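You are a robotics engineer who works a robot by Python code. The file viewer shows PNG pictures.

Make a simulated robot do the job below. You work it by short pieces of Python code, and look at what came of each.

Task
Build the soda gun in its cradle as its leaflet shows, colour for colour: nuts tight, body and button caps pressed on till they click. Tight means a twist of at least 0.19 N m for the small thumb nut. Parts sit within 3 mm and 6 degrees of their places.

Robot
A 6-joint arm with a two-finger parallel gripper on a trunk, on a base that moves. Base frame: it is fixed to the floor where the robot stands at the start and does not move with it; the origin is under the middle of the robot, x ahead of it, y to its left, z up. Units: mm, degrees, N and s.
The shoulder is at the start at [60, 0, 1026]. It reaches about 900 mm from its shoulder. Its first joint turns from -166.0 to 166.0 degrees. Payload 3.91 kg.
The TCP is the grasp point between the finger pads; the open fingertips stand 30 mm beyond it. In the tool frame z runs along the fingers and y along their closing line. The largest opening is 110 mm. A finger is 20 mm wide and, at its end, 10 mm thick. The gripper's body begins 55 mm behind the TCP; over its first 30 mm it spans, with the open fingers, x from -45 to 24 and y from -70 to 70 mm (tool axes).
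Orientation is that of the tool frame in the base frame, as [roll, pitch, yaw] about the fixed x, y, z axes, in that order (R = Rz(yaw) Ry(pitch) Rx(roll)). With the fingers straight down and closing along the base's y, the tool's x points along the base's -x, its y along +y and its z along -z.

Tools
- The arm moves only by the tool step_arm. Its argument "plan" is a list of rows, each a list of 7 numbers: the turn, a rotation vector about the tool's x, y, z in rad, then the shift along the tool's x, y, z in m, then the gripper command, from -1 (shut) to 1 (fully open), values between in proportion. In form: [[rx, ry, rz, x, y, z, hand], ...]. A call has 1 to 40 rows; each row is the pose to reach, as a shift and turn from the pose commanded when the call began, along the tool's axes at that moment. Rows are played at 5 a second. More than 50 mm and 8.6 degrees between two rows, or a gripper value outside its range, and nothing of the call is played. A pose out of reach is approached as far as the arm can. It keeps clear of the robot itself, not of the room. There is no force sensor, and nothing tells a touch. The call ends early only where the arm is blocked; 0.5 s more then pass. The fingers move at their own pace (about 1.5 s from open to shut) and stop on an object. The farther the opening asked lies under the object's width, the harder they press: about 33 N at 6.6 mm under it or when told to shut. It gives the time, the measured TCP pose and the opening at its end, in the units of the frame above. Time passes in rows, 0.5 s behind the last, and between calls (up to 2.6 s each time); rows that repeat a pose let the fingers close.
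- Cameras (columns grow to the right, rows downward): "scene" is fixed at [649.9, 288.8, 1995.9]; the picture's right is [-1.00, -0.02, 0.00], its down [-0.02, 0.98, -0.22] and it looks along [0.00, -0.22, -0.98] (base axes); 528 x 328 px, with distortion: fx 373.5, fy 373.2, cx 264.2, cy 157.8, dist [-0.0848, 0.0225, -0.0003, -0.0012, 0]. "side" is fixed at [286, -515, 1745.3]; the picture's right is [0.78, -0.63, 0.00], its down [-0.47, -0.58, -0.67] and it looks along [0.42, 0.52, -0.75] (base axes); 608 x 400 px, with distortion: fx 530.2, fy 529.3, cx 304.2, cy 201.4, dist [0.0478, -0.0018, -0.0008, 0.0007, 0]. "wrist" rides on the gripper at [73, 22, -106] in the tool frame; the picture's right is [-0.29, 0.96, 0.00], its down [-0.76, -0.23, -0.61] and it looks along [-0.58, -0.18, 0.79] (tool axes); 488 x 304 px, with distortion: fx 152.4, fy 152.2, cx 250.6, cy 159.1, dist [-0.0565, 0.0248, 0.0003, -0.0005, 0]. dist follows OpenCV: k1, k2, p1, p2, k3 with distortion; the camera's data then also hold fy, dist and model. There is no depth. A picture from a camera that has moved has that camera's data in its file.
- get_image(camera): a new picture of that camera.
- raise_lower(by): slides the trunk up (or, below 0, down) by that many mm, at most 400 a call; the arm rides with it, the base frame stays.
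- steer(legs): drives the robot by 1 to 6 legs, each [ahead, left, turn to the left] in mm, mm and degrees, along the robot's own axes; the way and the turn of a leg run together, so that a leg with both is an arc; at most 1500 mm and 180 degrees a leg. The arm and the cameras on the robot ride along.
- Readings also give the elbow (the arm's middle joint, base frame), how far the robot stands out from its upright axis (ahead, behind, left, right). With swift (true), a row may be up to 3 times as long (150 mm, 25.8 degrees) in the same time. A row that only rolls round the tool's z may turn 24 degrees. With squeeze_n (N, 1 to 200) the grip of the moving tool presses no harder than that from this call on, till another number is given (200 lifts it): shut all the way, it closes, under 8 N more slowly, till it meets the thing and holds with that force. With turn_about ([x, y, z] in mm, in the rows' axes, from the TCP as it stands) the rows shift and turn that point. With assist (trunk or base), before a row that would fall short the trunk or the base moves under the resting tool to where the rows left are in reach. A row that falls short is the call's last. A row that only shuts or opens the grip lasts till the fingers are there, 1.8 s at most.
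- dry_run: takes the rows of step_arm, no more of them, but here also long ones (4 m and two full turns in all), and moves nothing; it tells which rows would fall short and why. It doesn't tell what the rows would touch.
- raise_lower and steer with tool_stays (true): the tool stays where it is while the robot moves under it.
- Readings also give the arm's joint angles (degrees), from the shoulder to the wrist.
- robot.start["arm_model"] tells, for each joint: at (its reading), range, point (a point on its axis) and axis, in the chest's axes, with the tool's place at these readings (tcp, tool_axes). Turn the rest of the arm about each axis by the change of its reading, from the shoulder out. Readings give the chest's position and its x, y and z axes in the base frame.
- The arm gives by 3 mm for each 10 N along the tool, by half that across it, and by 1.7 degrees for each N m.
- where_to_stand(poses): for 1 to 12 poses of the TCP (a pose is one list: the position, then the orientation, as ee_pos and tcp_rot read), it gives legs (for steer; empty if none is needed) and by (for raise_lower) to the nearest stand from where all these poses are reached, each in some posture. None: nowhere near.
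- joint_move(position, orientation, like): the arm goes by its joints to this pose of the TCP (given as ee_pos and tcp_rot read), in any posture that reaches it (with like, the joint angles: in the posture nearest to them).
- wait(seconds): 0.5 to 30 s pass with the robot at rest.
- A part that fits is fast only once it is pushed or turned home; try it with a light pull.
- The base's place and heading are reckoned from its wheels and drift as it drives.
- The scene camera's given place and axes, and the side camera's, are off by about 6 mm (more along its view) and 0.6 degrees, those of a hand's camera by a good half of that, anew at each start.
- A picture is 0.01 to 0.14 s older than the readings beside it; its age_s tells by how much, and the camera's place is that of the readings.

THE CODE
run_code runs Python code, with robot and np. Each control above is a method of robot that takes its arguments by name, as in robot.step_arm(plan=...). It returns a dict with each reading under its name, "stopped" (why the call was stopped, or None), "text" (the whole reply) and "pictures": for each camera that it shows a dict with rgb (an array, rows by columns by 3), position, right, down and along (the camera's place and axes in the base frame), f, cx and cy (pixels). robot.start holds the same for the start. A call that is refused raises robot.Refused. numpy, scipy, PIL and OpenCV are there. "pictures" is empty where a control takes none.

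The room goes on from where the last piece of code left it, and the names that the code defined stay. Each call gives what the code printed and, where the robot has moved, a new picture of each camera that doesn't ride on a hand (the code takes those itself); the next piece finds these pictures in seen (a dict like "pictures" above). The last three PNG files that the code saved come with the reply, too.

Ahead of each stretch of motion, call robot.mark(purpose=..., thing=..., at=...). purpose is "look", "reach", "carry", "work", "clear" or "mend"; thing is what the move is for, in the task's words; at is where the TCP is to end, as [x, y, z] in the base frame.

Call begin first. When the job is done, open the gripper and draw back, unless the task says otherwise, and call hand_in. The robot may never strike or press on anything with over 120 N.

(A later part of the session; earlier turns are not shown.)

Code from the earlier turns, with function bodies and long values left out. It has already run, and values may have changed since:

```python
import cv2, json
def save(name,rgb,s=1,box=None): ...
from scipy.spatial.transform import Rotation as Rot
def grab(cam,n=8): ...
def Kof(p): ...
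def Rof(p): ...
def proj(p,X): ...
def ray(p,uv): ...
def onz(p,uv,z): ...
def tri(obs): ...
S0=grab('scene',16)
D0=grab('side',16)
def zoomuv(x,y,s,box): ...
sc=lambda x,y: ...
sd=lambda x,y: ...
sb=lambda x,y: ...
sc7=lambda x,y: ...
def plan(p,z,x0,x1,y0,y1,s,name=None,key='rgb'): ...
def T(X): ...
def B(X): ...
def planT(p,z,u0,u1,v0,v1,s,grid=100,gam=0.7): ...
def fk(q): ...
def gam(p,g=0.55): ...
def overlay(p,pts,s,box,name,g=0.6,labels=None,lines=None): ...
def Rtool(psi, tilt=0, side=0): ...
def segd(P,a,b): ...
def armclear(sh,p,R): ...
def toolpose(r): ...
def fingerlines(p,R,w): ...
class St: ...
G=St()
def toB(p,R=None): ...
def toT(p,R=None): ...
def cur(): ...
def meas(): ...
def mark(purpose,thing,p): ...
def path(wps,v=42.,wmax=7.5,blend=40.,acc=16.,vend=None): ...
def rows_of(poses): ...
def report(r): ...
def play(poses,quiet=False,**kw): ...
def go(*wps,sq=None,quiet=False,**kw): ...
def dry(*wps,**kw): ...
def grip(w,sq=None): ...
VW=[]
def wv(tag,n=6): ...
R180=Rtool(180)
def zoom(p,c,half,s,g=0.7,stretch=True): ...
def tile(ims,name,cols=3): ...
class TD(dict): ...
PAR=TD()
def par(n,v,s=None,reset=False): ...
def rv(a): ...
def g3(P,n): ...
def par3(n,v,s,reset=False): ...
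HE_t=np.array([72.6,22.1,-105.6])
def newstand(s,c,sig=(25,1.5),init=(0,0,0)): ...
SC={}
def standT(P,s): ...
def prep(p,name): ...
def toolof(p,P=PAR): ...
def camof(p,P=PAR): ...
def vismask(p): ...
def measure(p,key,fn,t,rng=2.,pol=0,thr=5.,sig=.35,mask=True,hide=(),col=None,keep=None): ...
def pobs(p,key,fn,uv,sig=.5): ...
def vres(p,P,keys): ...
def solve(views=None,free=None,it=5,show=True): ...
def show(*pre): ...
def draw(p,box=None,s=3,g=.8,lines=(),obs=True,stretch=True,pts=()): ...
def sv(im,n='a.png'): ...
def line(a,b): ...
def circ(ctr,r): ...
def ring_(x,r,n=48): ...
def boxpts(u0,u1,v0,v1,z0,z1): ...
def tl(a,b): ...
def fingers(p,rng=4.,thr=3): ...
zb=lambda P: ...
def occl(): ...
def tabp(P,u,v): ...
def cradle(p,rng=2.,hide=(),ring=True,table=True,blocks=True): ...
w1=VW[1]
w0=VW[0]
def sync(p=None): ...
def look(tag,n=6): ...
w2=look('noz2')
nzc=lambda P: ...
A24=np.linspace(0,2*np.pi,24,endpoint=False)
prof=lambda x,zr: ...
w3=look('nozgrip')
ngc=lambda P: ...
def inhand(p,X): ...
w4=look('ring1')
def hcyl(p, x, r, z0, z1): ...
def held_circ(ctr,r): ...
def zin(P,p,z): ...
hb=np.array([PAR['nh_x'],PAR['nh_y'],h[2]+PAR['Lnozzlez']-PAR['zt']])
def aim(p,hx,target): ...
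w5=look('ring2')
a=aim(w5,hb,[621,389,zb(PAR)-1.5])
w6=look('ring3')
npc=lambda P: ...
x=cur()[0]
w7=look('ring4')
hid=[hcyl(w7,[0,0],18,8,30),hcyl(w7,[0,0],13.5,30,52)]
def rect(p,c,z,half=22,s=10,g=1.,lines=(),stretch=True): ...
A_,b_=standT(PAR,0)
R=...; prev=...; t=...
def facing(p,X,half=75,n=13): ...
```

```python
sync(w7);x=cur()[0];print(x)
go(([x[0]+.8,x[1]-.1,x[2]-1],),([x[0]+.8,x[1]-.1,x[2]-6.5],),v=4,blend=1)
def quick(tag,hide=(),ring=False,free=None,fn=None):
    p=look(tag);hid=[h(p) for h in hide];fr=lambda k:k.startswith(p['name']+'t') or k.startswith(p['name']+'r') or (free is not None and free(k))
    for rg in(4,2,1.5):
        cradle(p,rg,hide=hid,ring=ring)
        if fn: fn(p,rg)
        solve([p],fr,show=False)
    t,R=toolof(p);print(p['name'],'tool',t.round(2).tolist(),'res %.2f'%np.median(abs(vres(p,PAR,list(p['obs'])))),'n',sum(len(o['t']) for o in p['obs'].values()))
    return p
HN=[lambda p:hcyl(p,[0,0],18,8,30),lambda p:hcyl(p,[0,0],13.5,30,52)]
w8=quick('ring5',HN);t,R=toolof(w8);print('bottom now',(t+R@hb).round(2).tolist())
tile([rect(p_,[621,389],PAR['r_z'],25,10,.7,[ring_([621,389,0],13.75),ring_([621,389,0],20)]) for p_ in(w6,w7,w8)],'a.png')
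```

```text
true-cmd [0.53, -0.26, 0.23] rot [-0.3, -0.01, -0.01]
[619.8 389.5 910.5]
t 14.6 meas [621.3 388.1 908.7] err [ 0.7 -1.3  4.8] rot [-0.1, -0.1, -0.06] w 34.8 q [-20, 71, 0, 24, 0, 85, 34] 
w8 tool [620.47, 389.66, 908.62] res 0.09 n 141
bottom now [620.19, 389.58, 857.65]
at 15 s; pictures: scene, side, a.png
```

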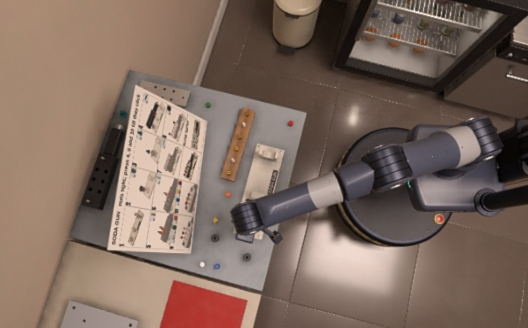

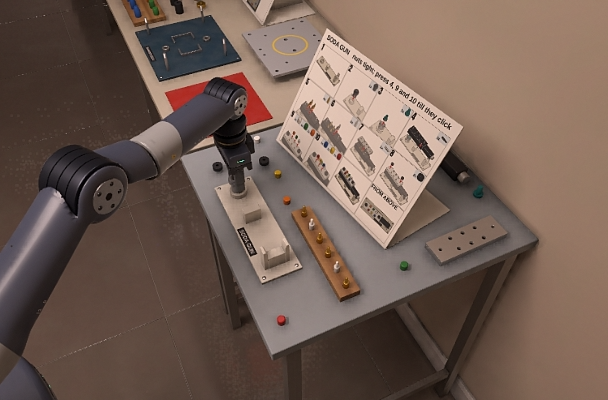

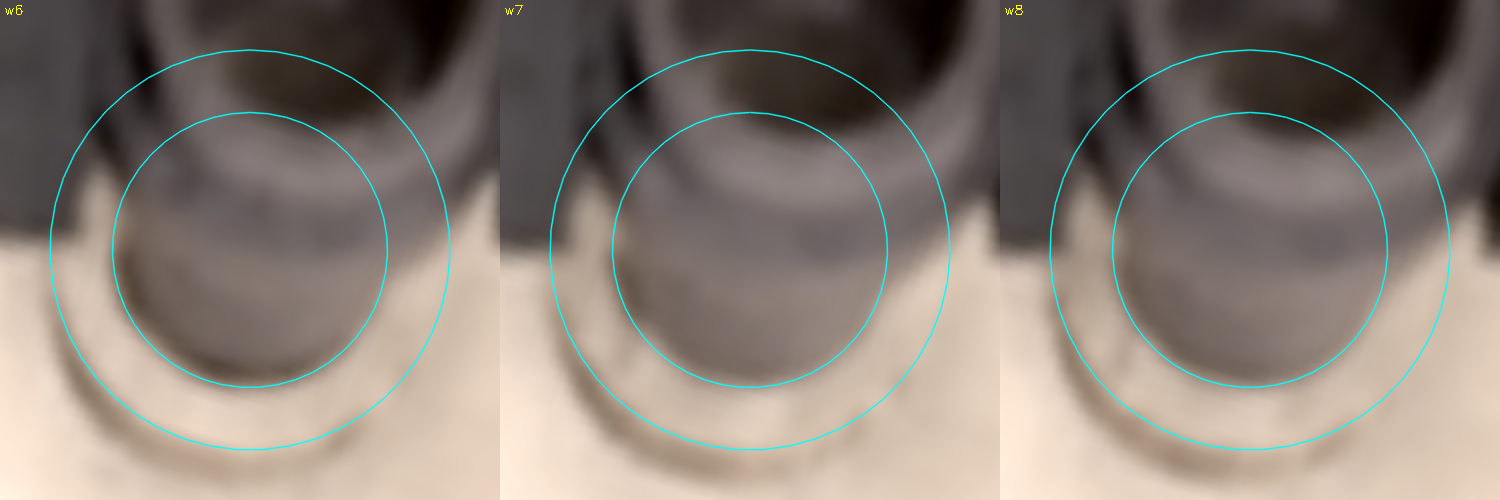

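```python
x,R=cur()
play([(x+[.5,-.7,1.7],R,0),(x+[1.0,-1.5,1.7],R,0)])
w9=quick('ring6',HN);t,R=toolof(w9);print('bottom now',(t+R@hb).round(2).tolist())
tile([rect(p_,[621,389],PAR['r_z'],25,10,.7,[ring_([621,389,0],13.75),ring_([621,389,0],20)]) for p_ in(w6,w8,w9)],'a.png')
```

```text
t 15.1 meas [621.4 388.  908.7] err [-0.2  0.1  3.1] rot [-0.0, 0.0, -0.06] w 34.8 q [-20, 71, 0, 24, 0, 85, 34] 
w9 tool [620.55, 389.58, 908.32] res 0.11 n 140
bottom now [620.22, 389.57, 857.35]
at 15 s; pictures: scene, side, a.png
```

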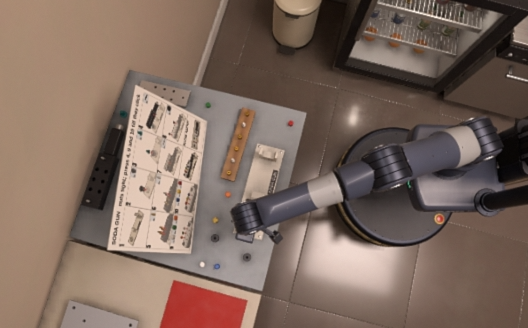

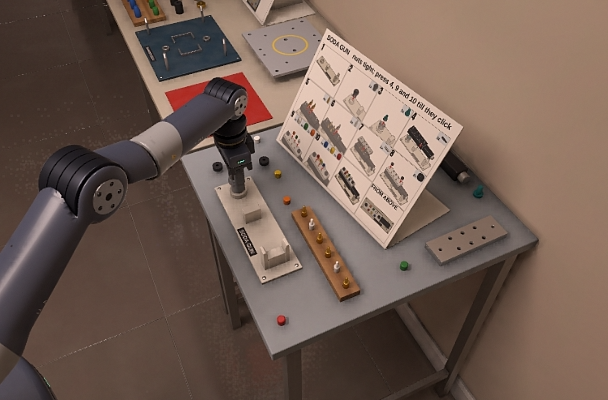

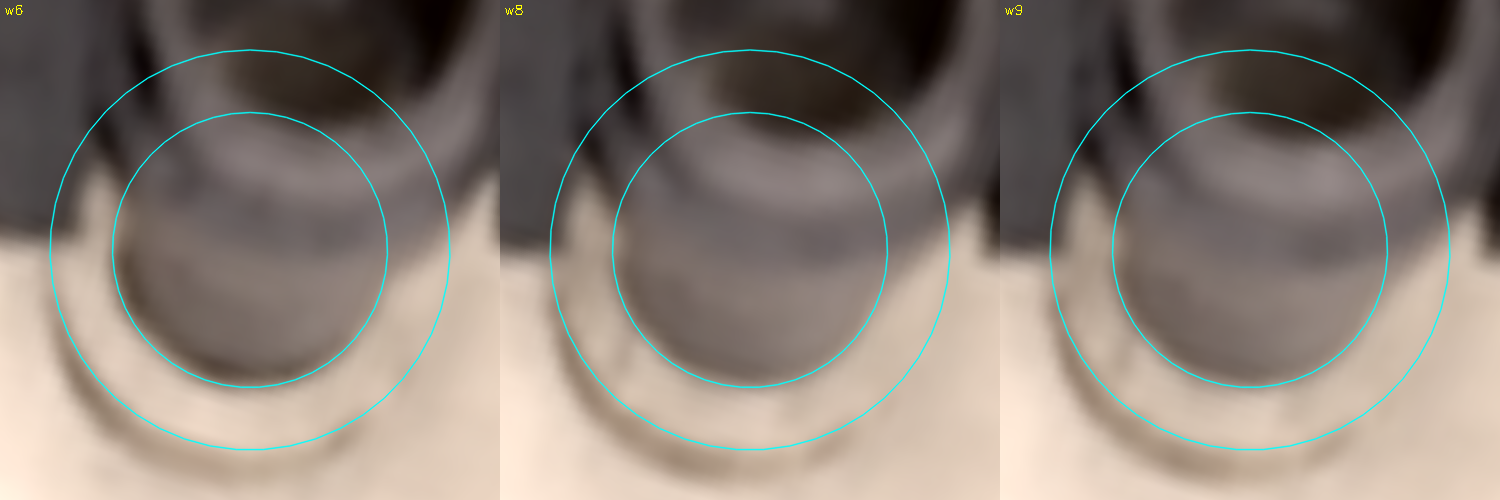

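```python
x,R=cur()
play([(x+[.3,-.4,1.0],R,0),(x+[.7,-.9,1.2],R,0),(x+[1.1,-1.4,1.0],R,0)])
w10=quick('ring7',HN);t,R=toolof(w10);print('bottom now',(t+R@hb).round(2).tolist(),'cmd',cur()[0])
tile([rect(p_,[621,389],PAR['r_z'],25,10,.7,[ring_([621,389,0],13.75),ring_([621,389,0],20)]) for p_ in(w6,w9,w10)],'a.png')
```

```text
t 15.9 meas [623.9 388.8 908.7] err [1.1 2.3 2.1] rot [-0.1, 0.1, -0.16] w 34.8 q [-20, 71, 0, 24, 0, 85, 33] 
w10 tool [622.25, 388.84, 908.35] res 0.09 n 140
bottom now [621.79, 388.82, 857.38] cmd [622.7 386.5 906.7]
at 16 s; pictures: scene, side, a.png
```

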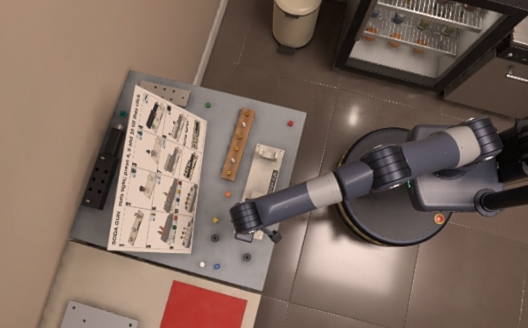

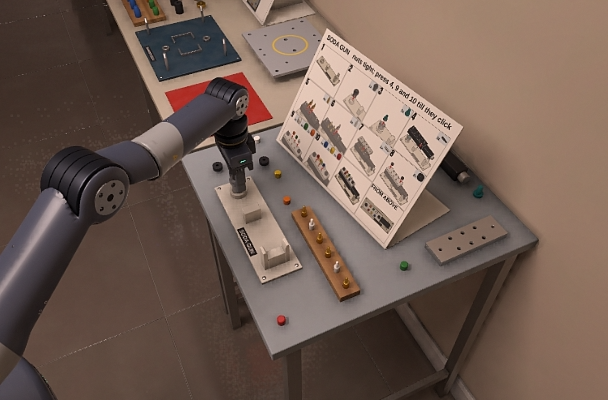

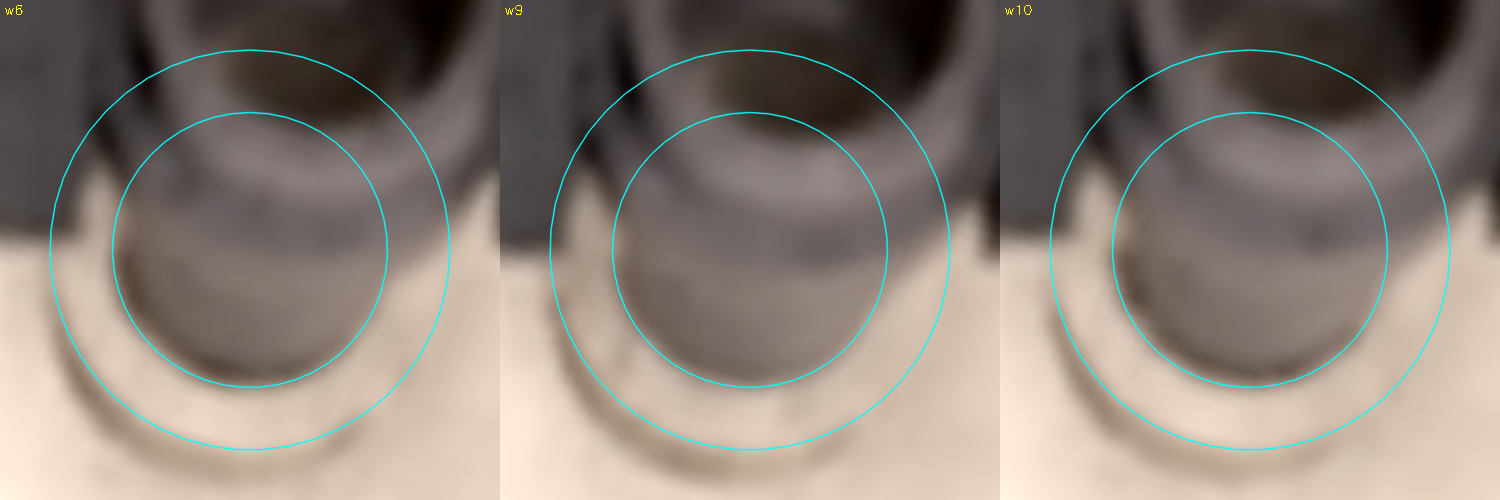

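```python
x,R=cur()
play([(x+[-1.0,.1,-.2],R,0),(x+[-1.8,.2,-.4],R,0),(x+[-2.4,.3,-.6],R,0),(x+[-2.9,.4,-.8],R,0)])
w11=quick('ring8',HN);t,R=toolof(w11);print('bottom now',(t+R@hb).round(2).tolist(),'cmd',cur()[0])
tile([rect(p_,[621,389],PAR['r_z'],25,10,.7,[ring_([621,389,0],13.75),ring_([621,389,0],20)]) for p_ in(w9,w10,w11)],'a.png')
def wire(b): 
    return [b[[0,1,3,2,0]],b[[4,5,7,6,4]],b[[0,4]],b[[1,5]],b[[2,6]],b[[3,7]]]
H=occl()
tile([draw(p_,([621,303,865],40,40),8,obs=False,lines=wire(H[0])) for p_ in(w4,D0)],'b.png')
```

```text
t 17.0 meas [622.2 388.1 907.4] err [2.4 1.2 1.6] rot [0.3, -0.4, -0.06] w 34.8 q [-20, 70, 0, 26, 0, 84, 34] 
w11 tool [621.43, 388.61, 907.5] res 0.10 n 141
bottom now [621.43, 388.83, 856.53] cmd [619.8 386.9 905.9]
at 17 s; pictures: scene, side, a.png, b.png
```

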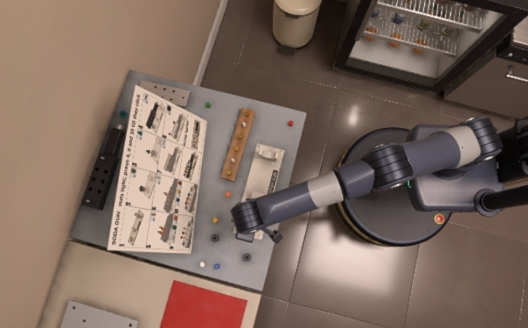

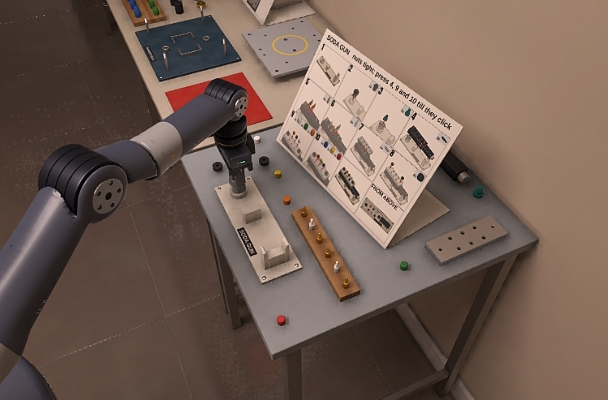

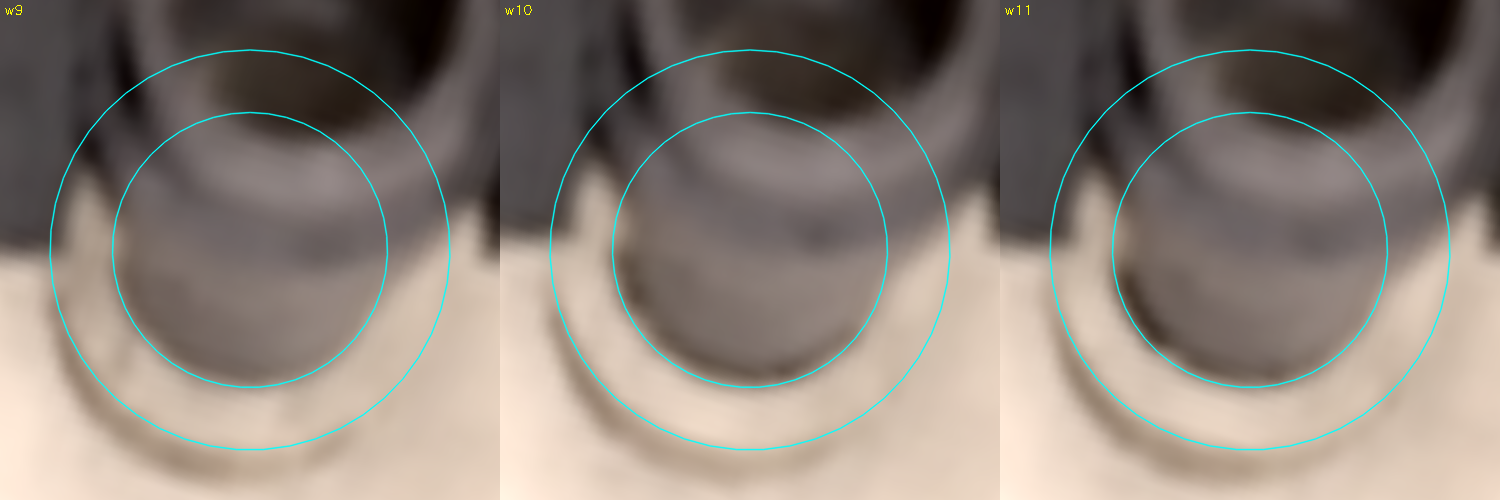

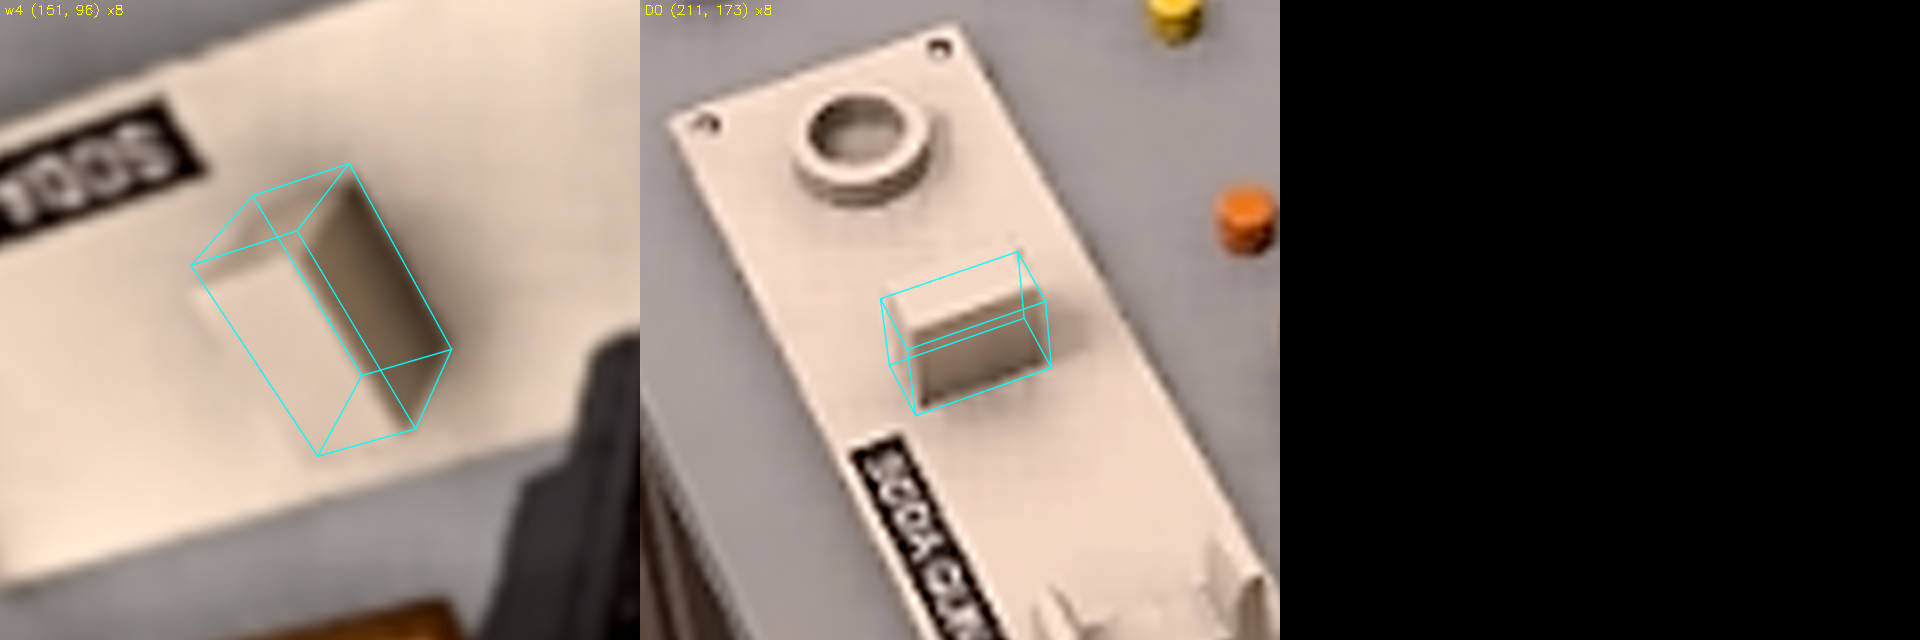

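```python
x,R=cur()
play([(x+[1.0,1.4,-1],R,0),(x+[1.3,1.8,-3.5],R,0),(x+[1.3,1.8,-6],R,0)])
w12=quick('ring9',HN);t,R=toolof(w12);print('bottom now',(t+R@hb).round(2).tolist(),'cmd',cur()[0])
tile([rect(p_,[621,389],PAR['r_z'],25,10,.7,[ring_([621,389,0],13.75),ring_([621,389,0],20)]) for p_ in(w10,w11,w12)],'a.png')
```

```text
t 17.9 meas [621.5 388.8 900.7] err [0.4 0.1 0.9] rot [-0.2, 0.0, -0.16] w 34.8 q [-20, 71, 0, 25, 0, 84, 34] 
w12 tool [621.16, 389.18, 900.17] res 0.09 n 136
bottom now [620.83, 389.04, 849.21] cmd [621.1 388.7 899.9]
at 18 s; pictures: scene, side, a.png
```

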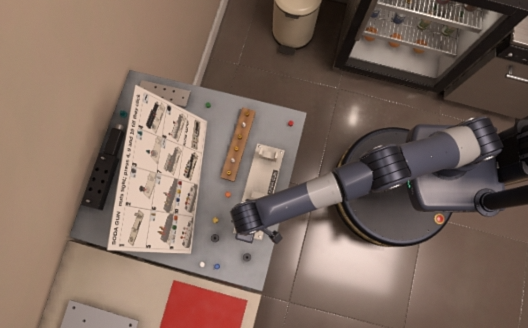

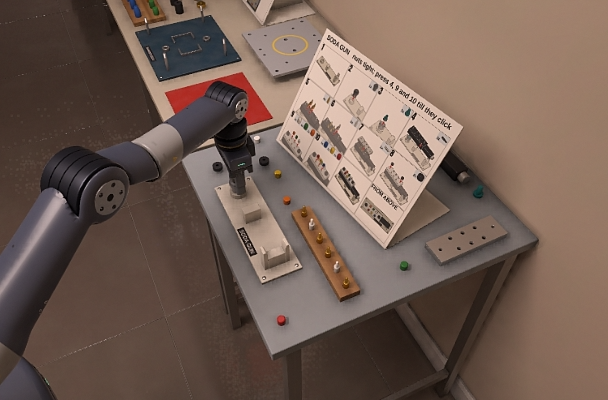

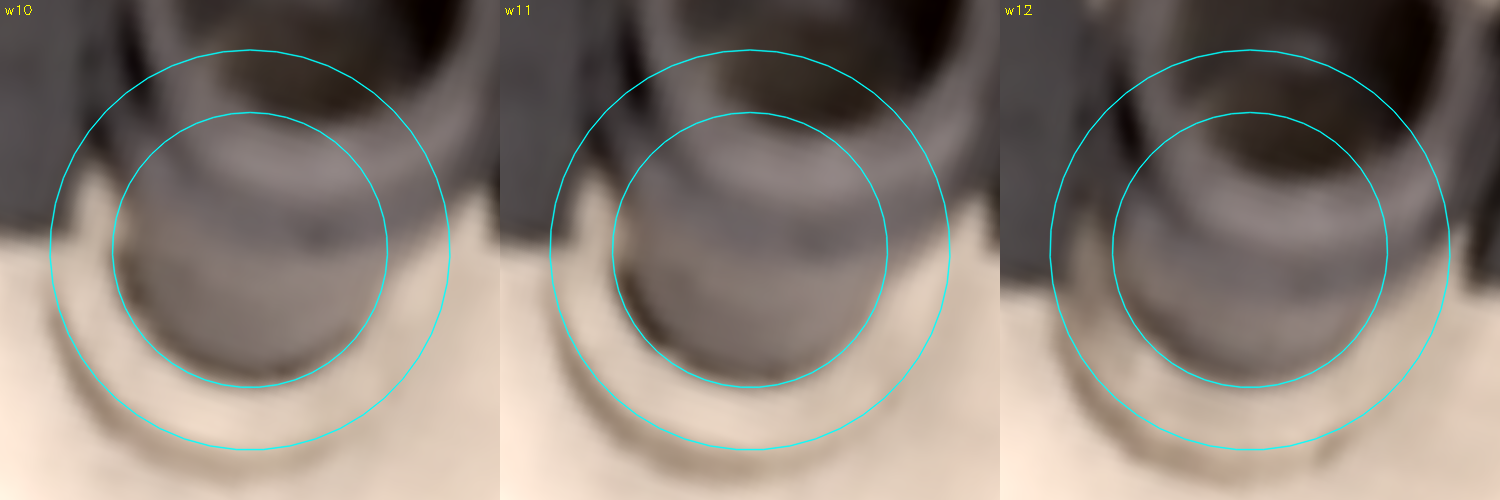

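```python
mark('carry','nozzle',[621,389,896])
x,R=cur()
play([(x+[0,.2,-3],R,0),(x+[0,.2,-6],R,0)])
w13=quick('ring10',HN);t,R=toolof(w13);print('bottom now',(t+R@hb).round(2).tolist(),'cmd',cur()[0])
def planC(p,z,u0,u1,v0,v1,s,grid=50,gam_=.55):
    c=camof(p);im=rect(p,[(u0+u1)/2,(v0+v1)/2],z,((u1-u0)/2,(v1-v0)/2),s,gam_)
    for u in np.arange(np.ceil(u0/grid)*grid,u1,grid):
        r=int(round((u1-u)*s))
        cv2.putText(im,str(int(u)),(2,r+4),0,0.4,(255,255,0),1)
        for v in np.arange(np.ceil(v0/grid)*grid,v1,grid):
            cc=int(round((v1-v)*s));cv2.drawMarker(im,(cc,r),(0,255,255),0,5,1)
    for v in np.arange(np.ceil(v0/grid)*grid,v1,grid): cv2.putText(im,str(int(v)),(int(round((v1-v)*s))-12,im.shape[0]-4),0,0.36,(255,255,0),1)
    return im
tile([planC(p_,0,250,1250,-800,150,.8) for p_ in(w0,w1,S0,D0)],'a.png',2)
```

```text
t 18.5 meas [622.6 389.  896.8] err [1.5 0.1 3. ] rot [-0.0, -0.1, -0.06] w 34.8 q [-20, 72, 0, 25, 0, 84, 34] 
w13 tool [621.07, 389.25, 896.57] res 0.10 n 136
bottom now [620.79, 389.13, 845.6] cmd [621.1 388.9 893.9]
at 19 s; pictures: scene, side, a.png
```

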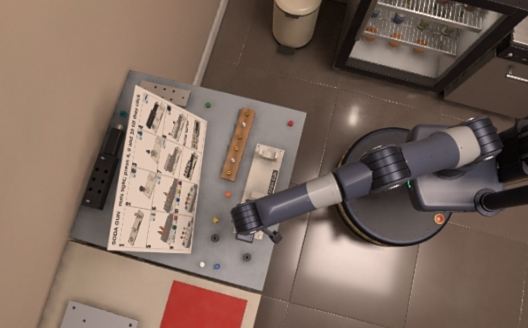

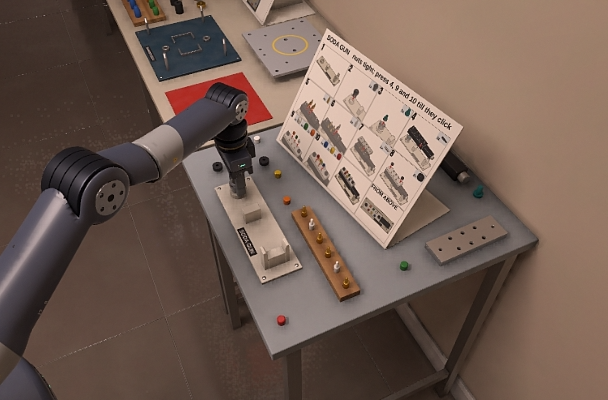

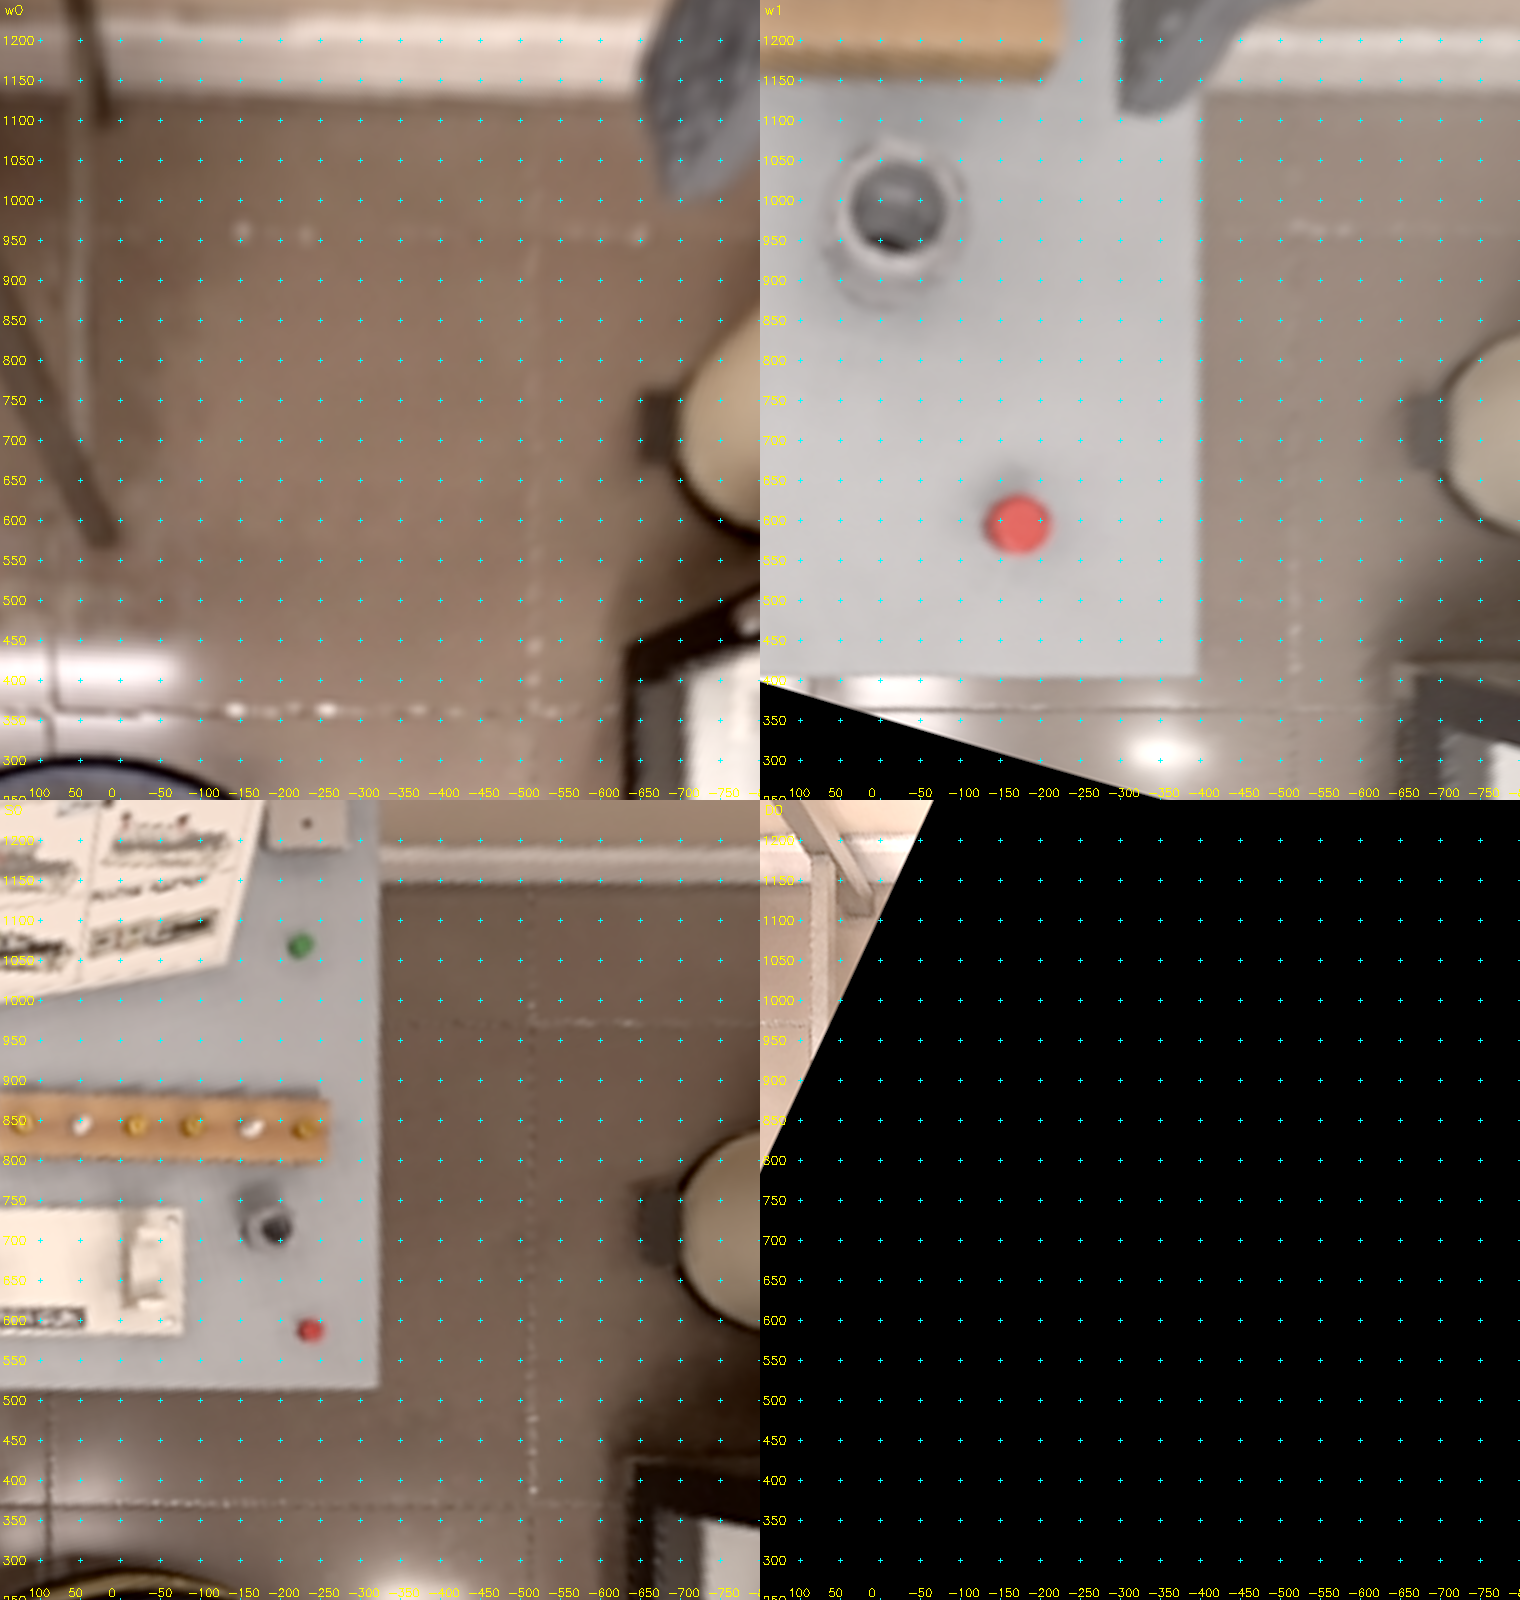

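```python
mark('clear','nozzle',[110,400,1060])
x,R=cur()
play([(x+[0,0,2],R,46)])
Rtrav=Rtool(193.4)
go(([x[0],x[1],960],R180,50),([420,395,1030],),([110,400,1060],Rtrav,36),blend=45,v=48)
def rebase(r):
    G.last=r;G.p,G.R=toolpose(r);print(r['text'])
rebase(robot.raise_lower(by=120))
S2=grab('scene',8);prep(S2,'S2');D2=grab('side',8);prep(D2,'D2')
tile([draw(D2,([621,389,870],22,22),11,obs=False,lines=[ring_([621,389,887.4],11)]),draw(S2,([621,389,870],22,22),11,obs=False,lines=[ring_([621,389,887.4],11)])],'a.png')
tile([draw(w0,([430,-603,200],50,50),7,obs=False,g=.45),draw(w1,([430,-603,200],50,50),7,obs=False,g=.45),draw(S2,([430,-603,200],50,50),7,obs=False,g=.45),draw(w0,([580,20,200],50,50),7,obs=False,g=.45)],'b.png',2)
```

```text
t 19.2 meas [623.4 387.8 895.9] err [ 2.3 -1.1  0.1] rot [-0.1, 0.0, -0.06] w 46.0 q [-20, 72, 0, 25, 0, 84, 34] 
t 24.1 meas [ 110.4  400.5 1060.6] err [0.4 0.5 0.6] rot [-0.12, 0.07, -0.1] w 36.4 q [-69, 15, 0, 90, 0, 74, 70] 
time_s: 26.1
ee_pos: [194.5, 358.1, 1180.1]
tcp_rot: [-179.9, -0.1, 179.8]
grip_width: 36.4
joint angles: [-69.4, 15.0, 0.0, 90.7, 0.1, 74.4, 69.5]
elbow: [82.9, 59.6, 1506.9]
trunk travel left (down, up): [-586.0, 4.0]
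robot x, y, heading: [1.1, -2.8, 0.3]
stands out: [296.0, 296.0, 414.0, 296.0]
chest position: [0.5, 2.0, 1145.6]
chest axes: [[1.0, 0.0, 0.0], [0.0, 1.0, -0.0011], [0.0, 0.0011, 1.0]]
at 26 s; pictures: scene, side, a.png, b.png
```

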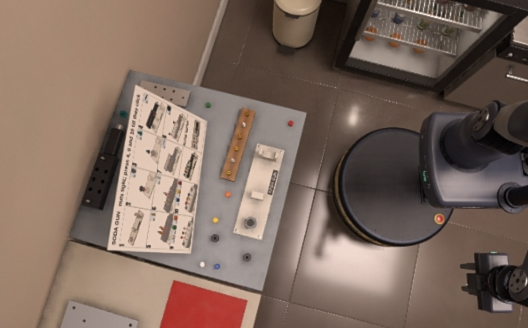

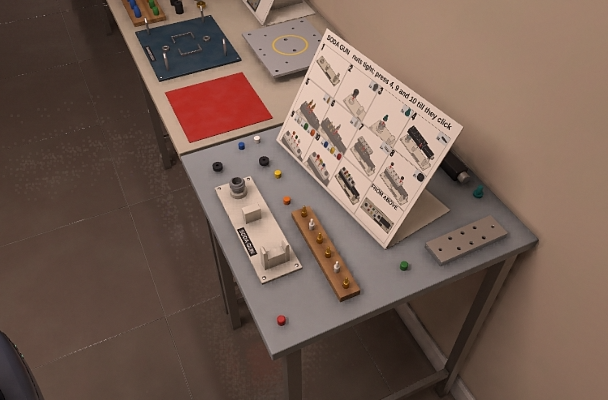

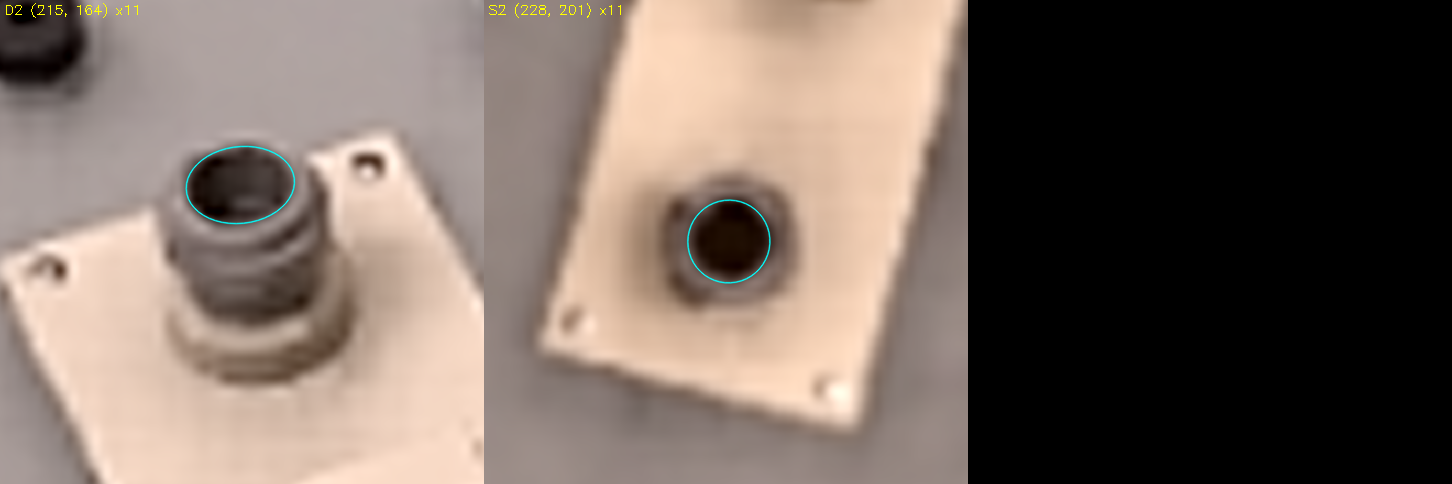

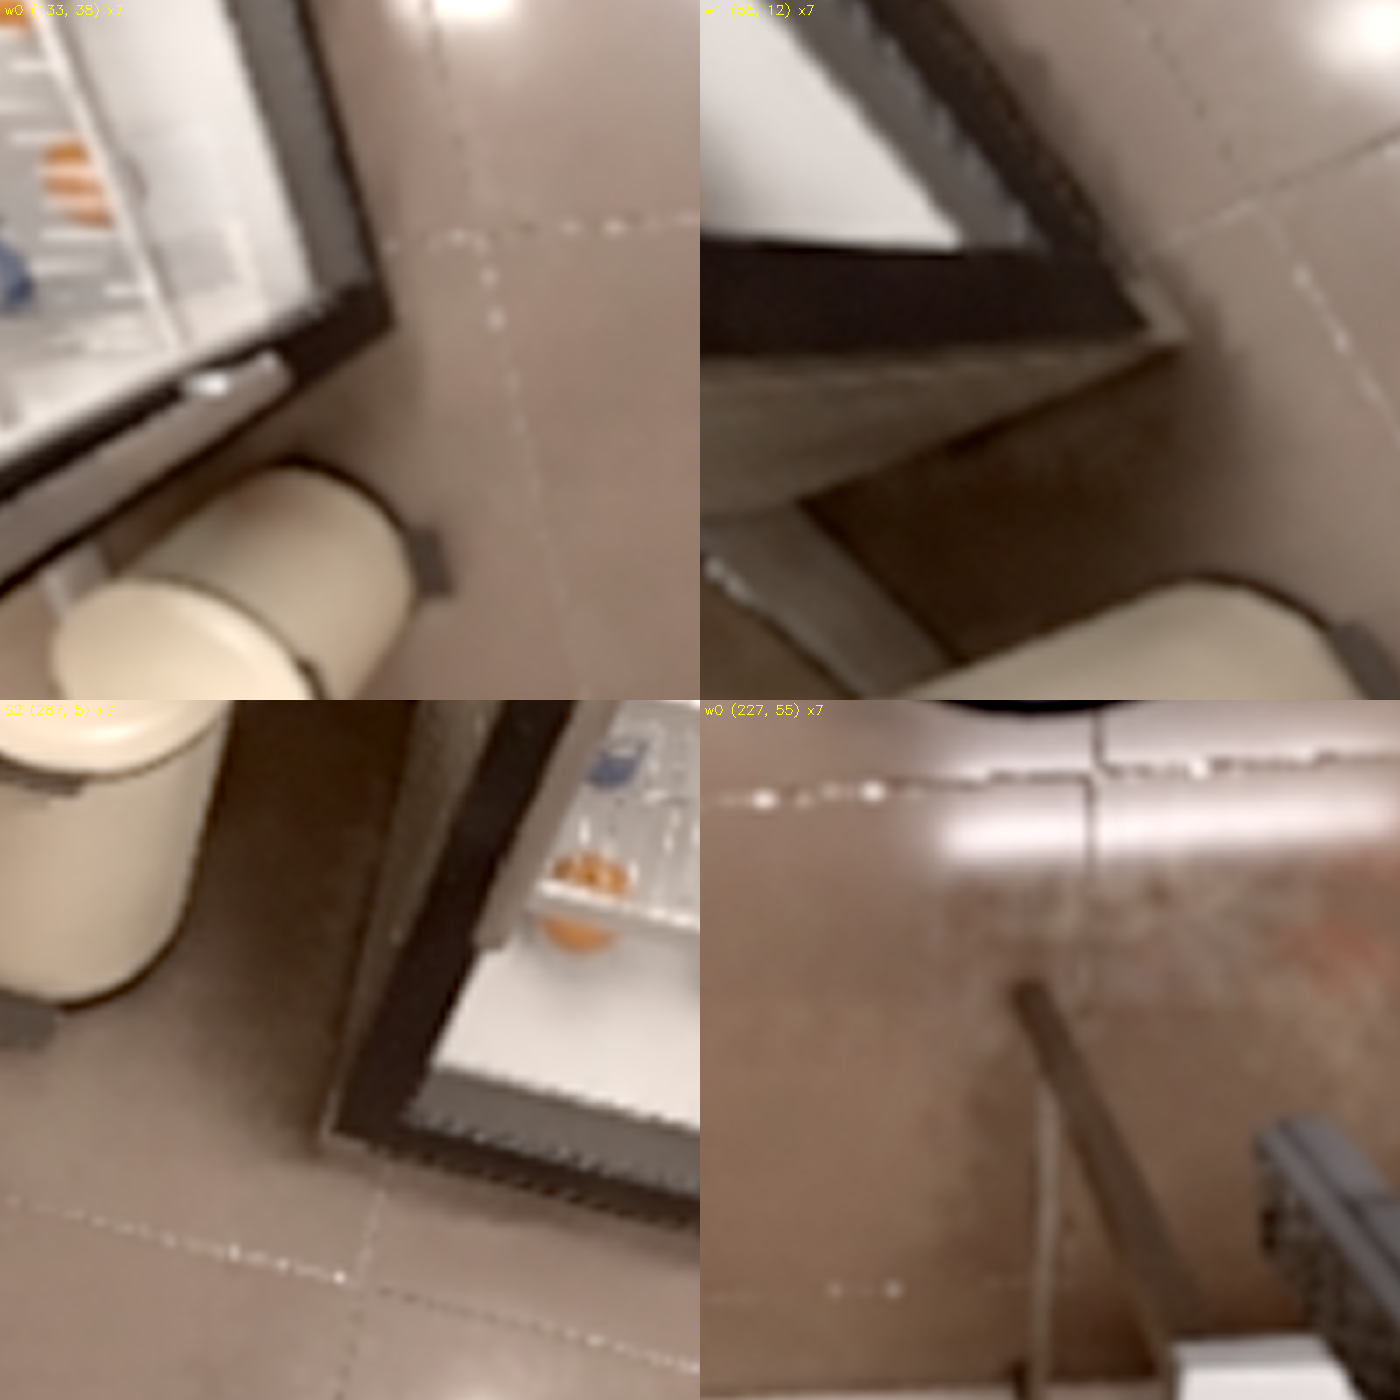

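```python
z7=lambda x,y,o:zoomuv(x,y,7,o)
c0,c1,cS=camof(w0),camof(w1),camof(S2)
print('door corner',tri([(c0,z7(393,326,(133,38))),(c1,z7(450,335,(55,12))),(cS,z7(335,428,(287,5)))]))
print('case corner',onz(c1,z7(490,340,(55,12)),0),onz(cS,z7(322,445,(287,5)),0))
print('handle',tri([(c0,z7(283,367,(133,38))),(cS,z7(490,243,(287,5)))]))
print('pedal',tri([(c0,z7(433,527,(133,38))),(cS,z7(45,350,(287,5)))]))
print('leg foot',onz(c0,[z7(312,288,(227,55)),z7(340,280,(227,55))],0))
w14=look('travel0')
A_,b_=standT(PAR,0);print('base centre',b_)
par('b0u',b_[0],.5);par('b0v',b_[1],.5);par('b_r',285);par('b_z',200)
tile([draw(S2,(390,186,70,70),5,obs=False,lines=[ring_([b_[0],b_[1],z],r) for z,r in((40,296),(200,280))]),draw(w14,None,1.8,obs=False,lines=[ring_([b_[0],b_[1],z],r) for z,r in((40,296),(200,280))])],'a.png',2)
```

```text
door corner (array([ 425.2, -596.4,  101.4]), [1.8, 3.1, 2.7])
case corner [[ 423.1 -643.5    0. ]] [[ 426.  -630.2   -0. ]]
handle (array([ 381.6, -538.9,  483.1]), [4.2, 4.2])
pedal (array([ 670.7, -656. ,   -2.1]), [0.9, 0.9])
leg foot [[571.1   2.1   0. ]
 [564.   34.1   0. ]]
base centre [ 5.4  7.9 -0. ]
at 26 s; pictures: a.png
```

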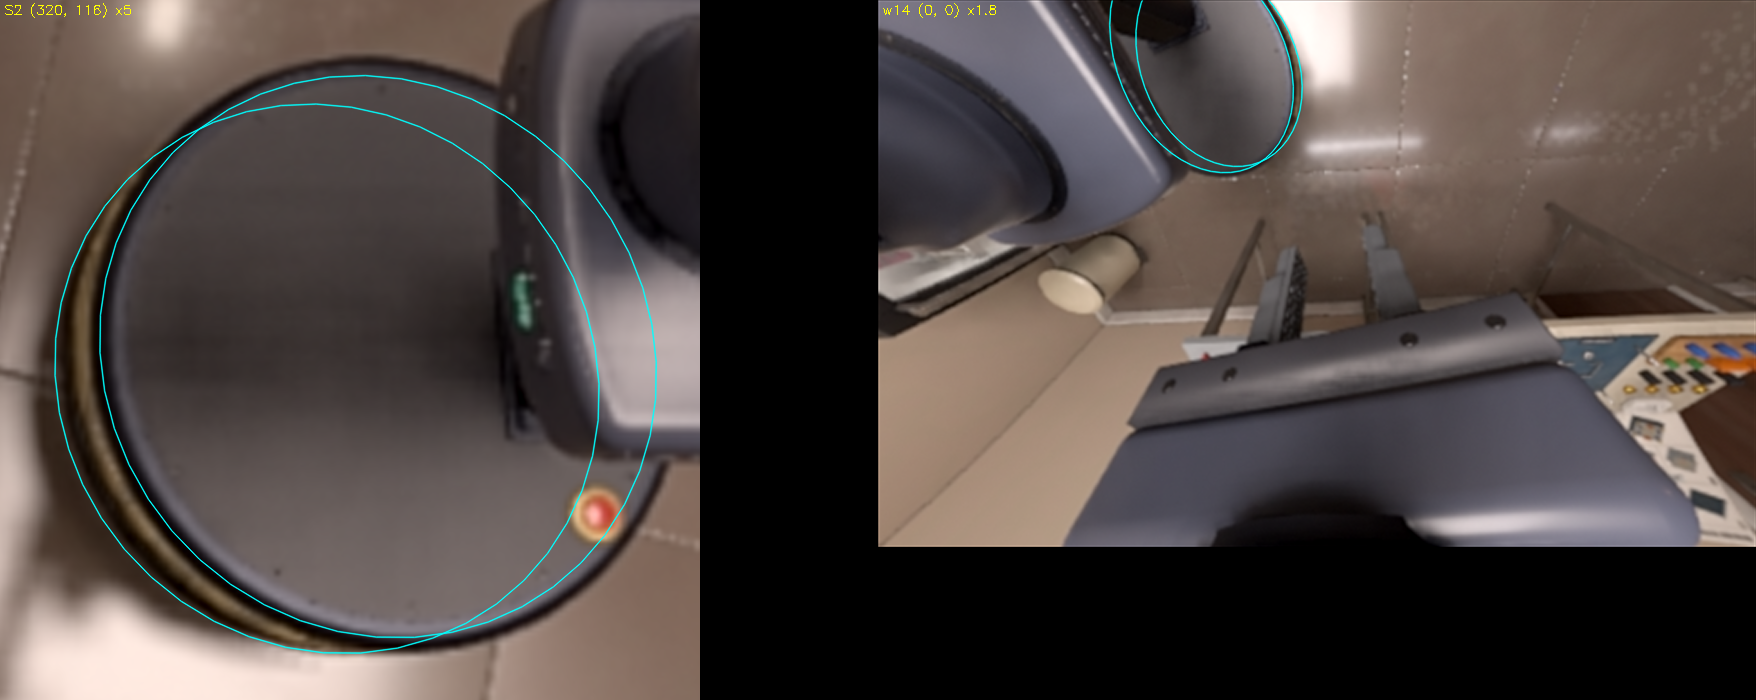

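```python
def basepose():
    A,b=standT(PAR,G.stand);r=G.last
    c=A@np.array([r['chest position'][0],r['chest position'][1],0])+b;c2=A@np.array([*r['robot x, y, heading'][:2],0])+b
    ax=A@np.array(r['chest axes'][0]);return c[:2],np.degrees(np.arctan2(ax[1],ax[0])),c2[:2]
def leg_to(c,h,tgt):
    a=np.radians(h);d=np.array(tgt,float)-c;return [float(d[0]*np.cos(a)+d[1]*np.sin(a)),float(-d[0]*np.sin(a)+d[1]*np.cos(a)),0.]
c,h,c2=basepose();print(c,h,c2)
lg=leg_to(np.array([5.4,7.9]),h,[331,-256]);print(lg)
mark('reach','diffuser',[437,137,1180])
def restand(sig=(25,1.5)):
    s=G.stand;A,b=standT(PAR,s);G.stand=s+1
    newstand(G.stand,SC[s],sig,(PAR[f's{s}u'],PAR[f's{s}v'],PAR[f's{s}a']));sync()
rebase(robot.steer(legs=[lg]));restand()
print(basepose())
w15=look('travel1');S3=prep(grab('scene',8),'S3')
sv(draw(w15,None,3,obs=False,lines=[boxpts(576,666,139,428.5,847,847)[[0,2,6,4,0]]]))
```

```text
[ 5.5 10. ] 13.401450255677087 [7.2 5.4]
[255.5691462638429, -332.17914064247094, 0.0]
time_s: 28.8
ee_pos: [439.1, 30.1, 1179.8]
tcp_rot: [-179.9, -0.1, -179.8]
grip_width: 36.4
joint angles: [-69.4, 15.0, 0.0, 90.6, 0.1, 74.4, 69.5]
elbow: [332.2, -267.9, 1508.4]
trunk travel left (down, up): [-586.0, 4.0]
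robot x, y, heading: [249.2, -328.2, 0.5]
stands out: [296.0, 296.0, 414.0, 296.0]
chest position: [247.8, -326.7, 1146.7]
chest axes: [[1.0, 0.0057, 0.0002], [-0.0057, 1.0, -0.0014], [-0.0002, 0.0014, 1.0]]
(array([ 322.2, -252.5]), np.float64(13.72803266204484), array([ 323.9, -253.6]))
at 29 s; pictures: scene, side, a.png
```

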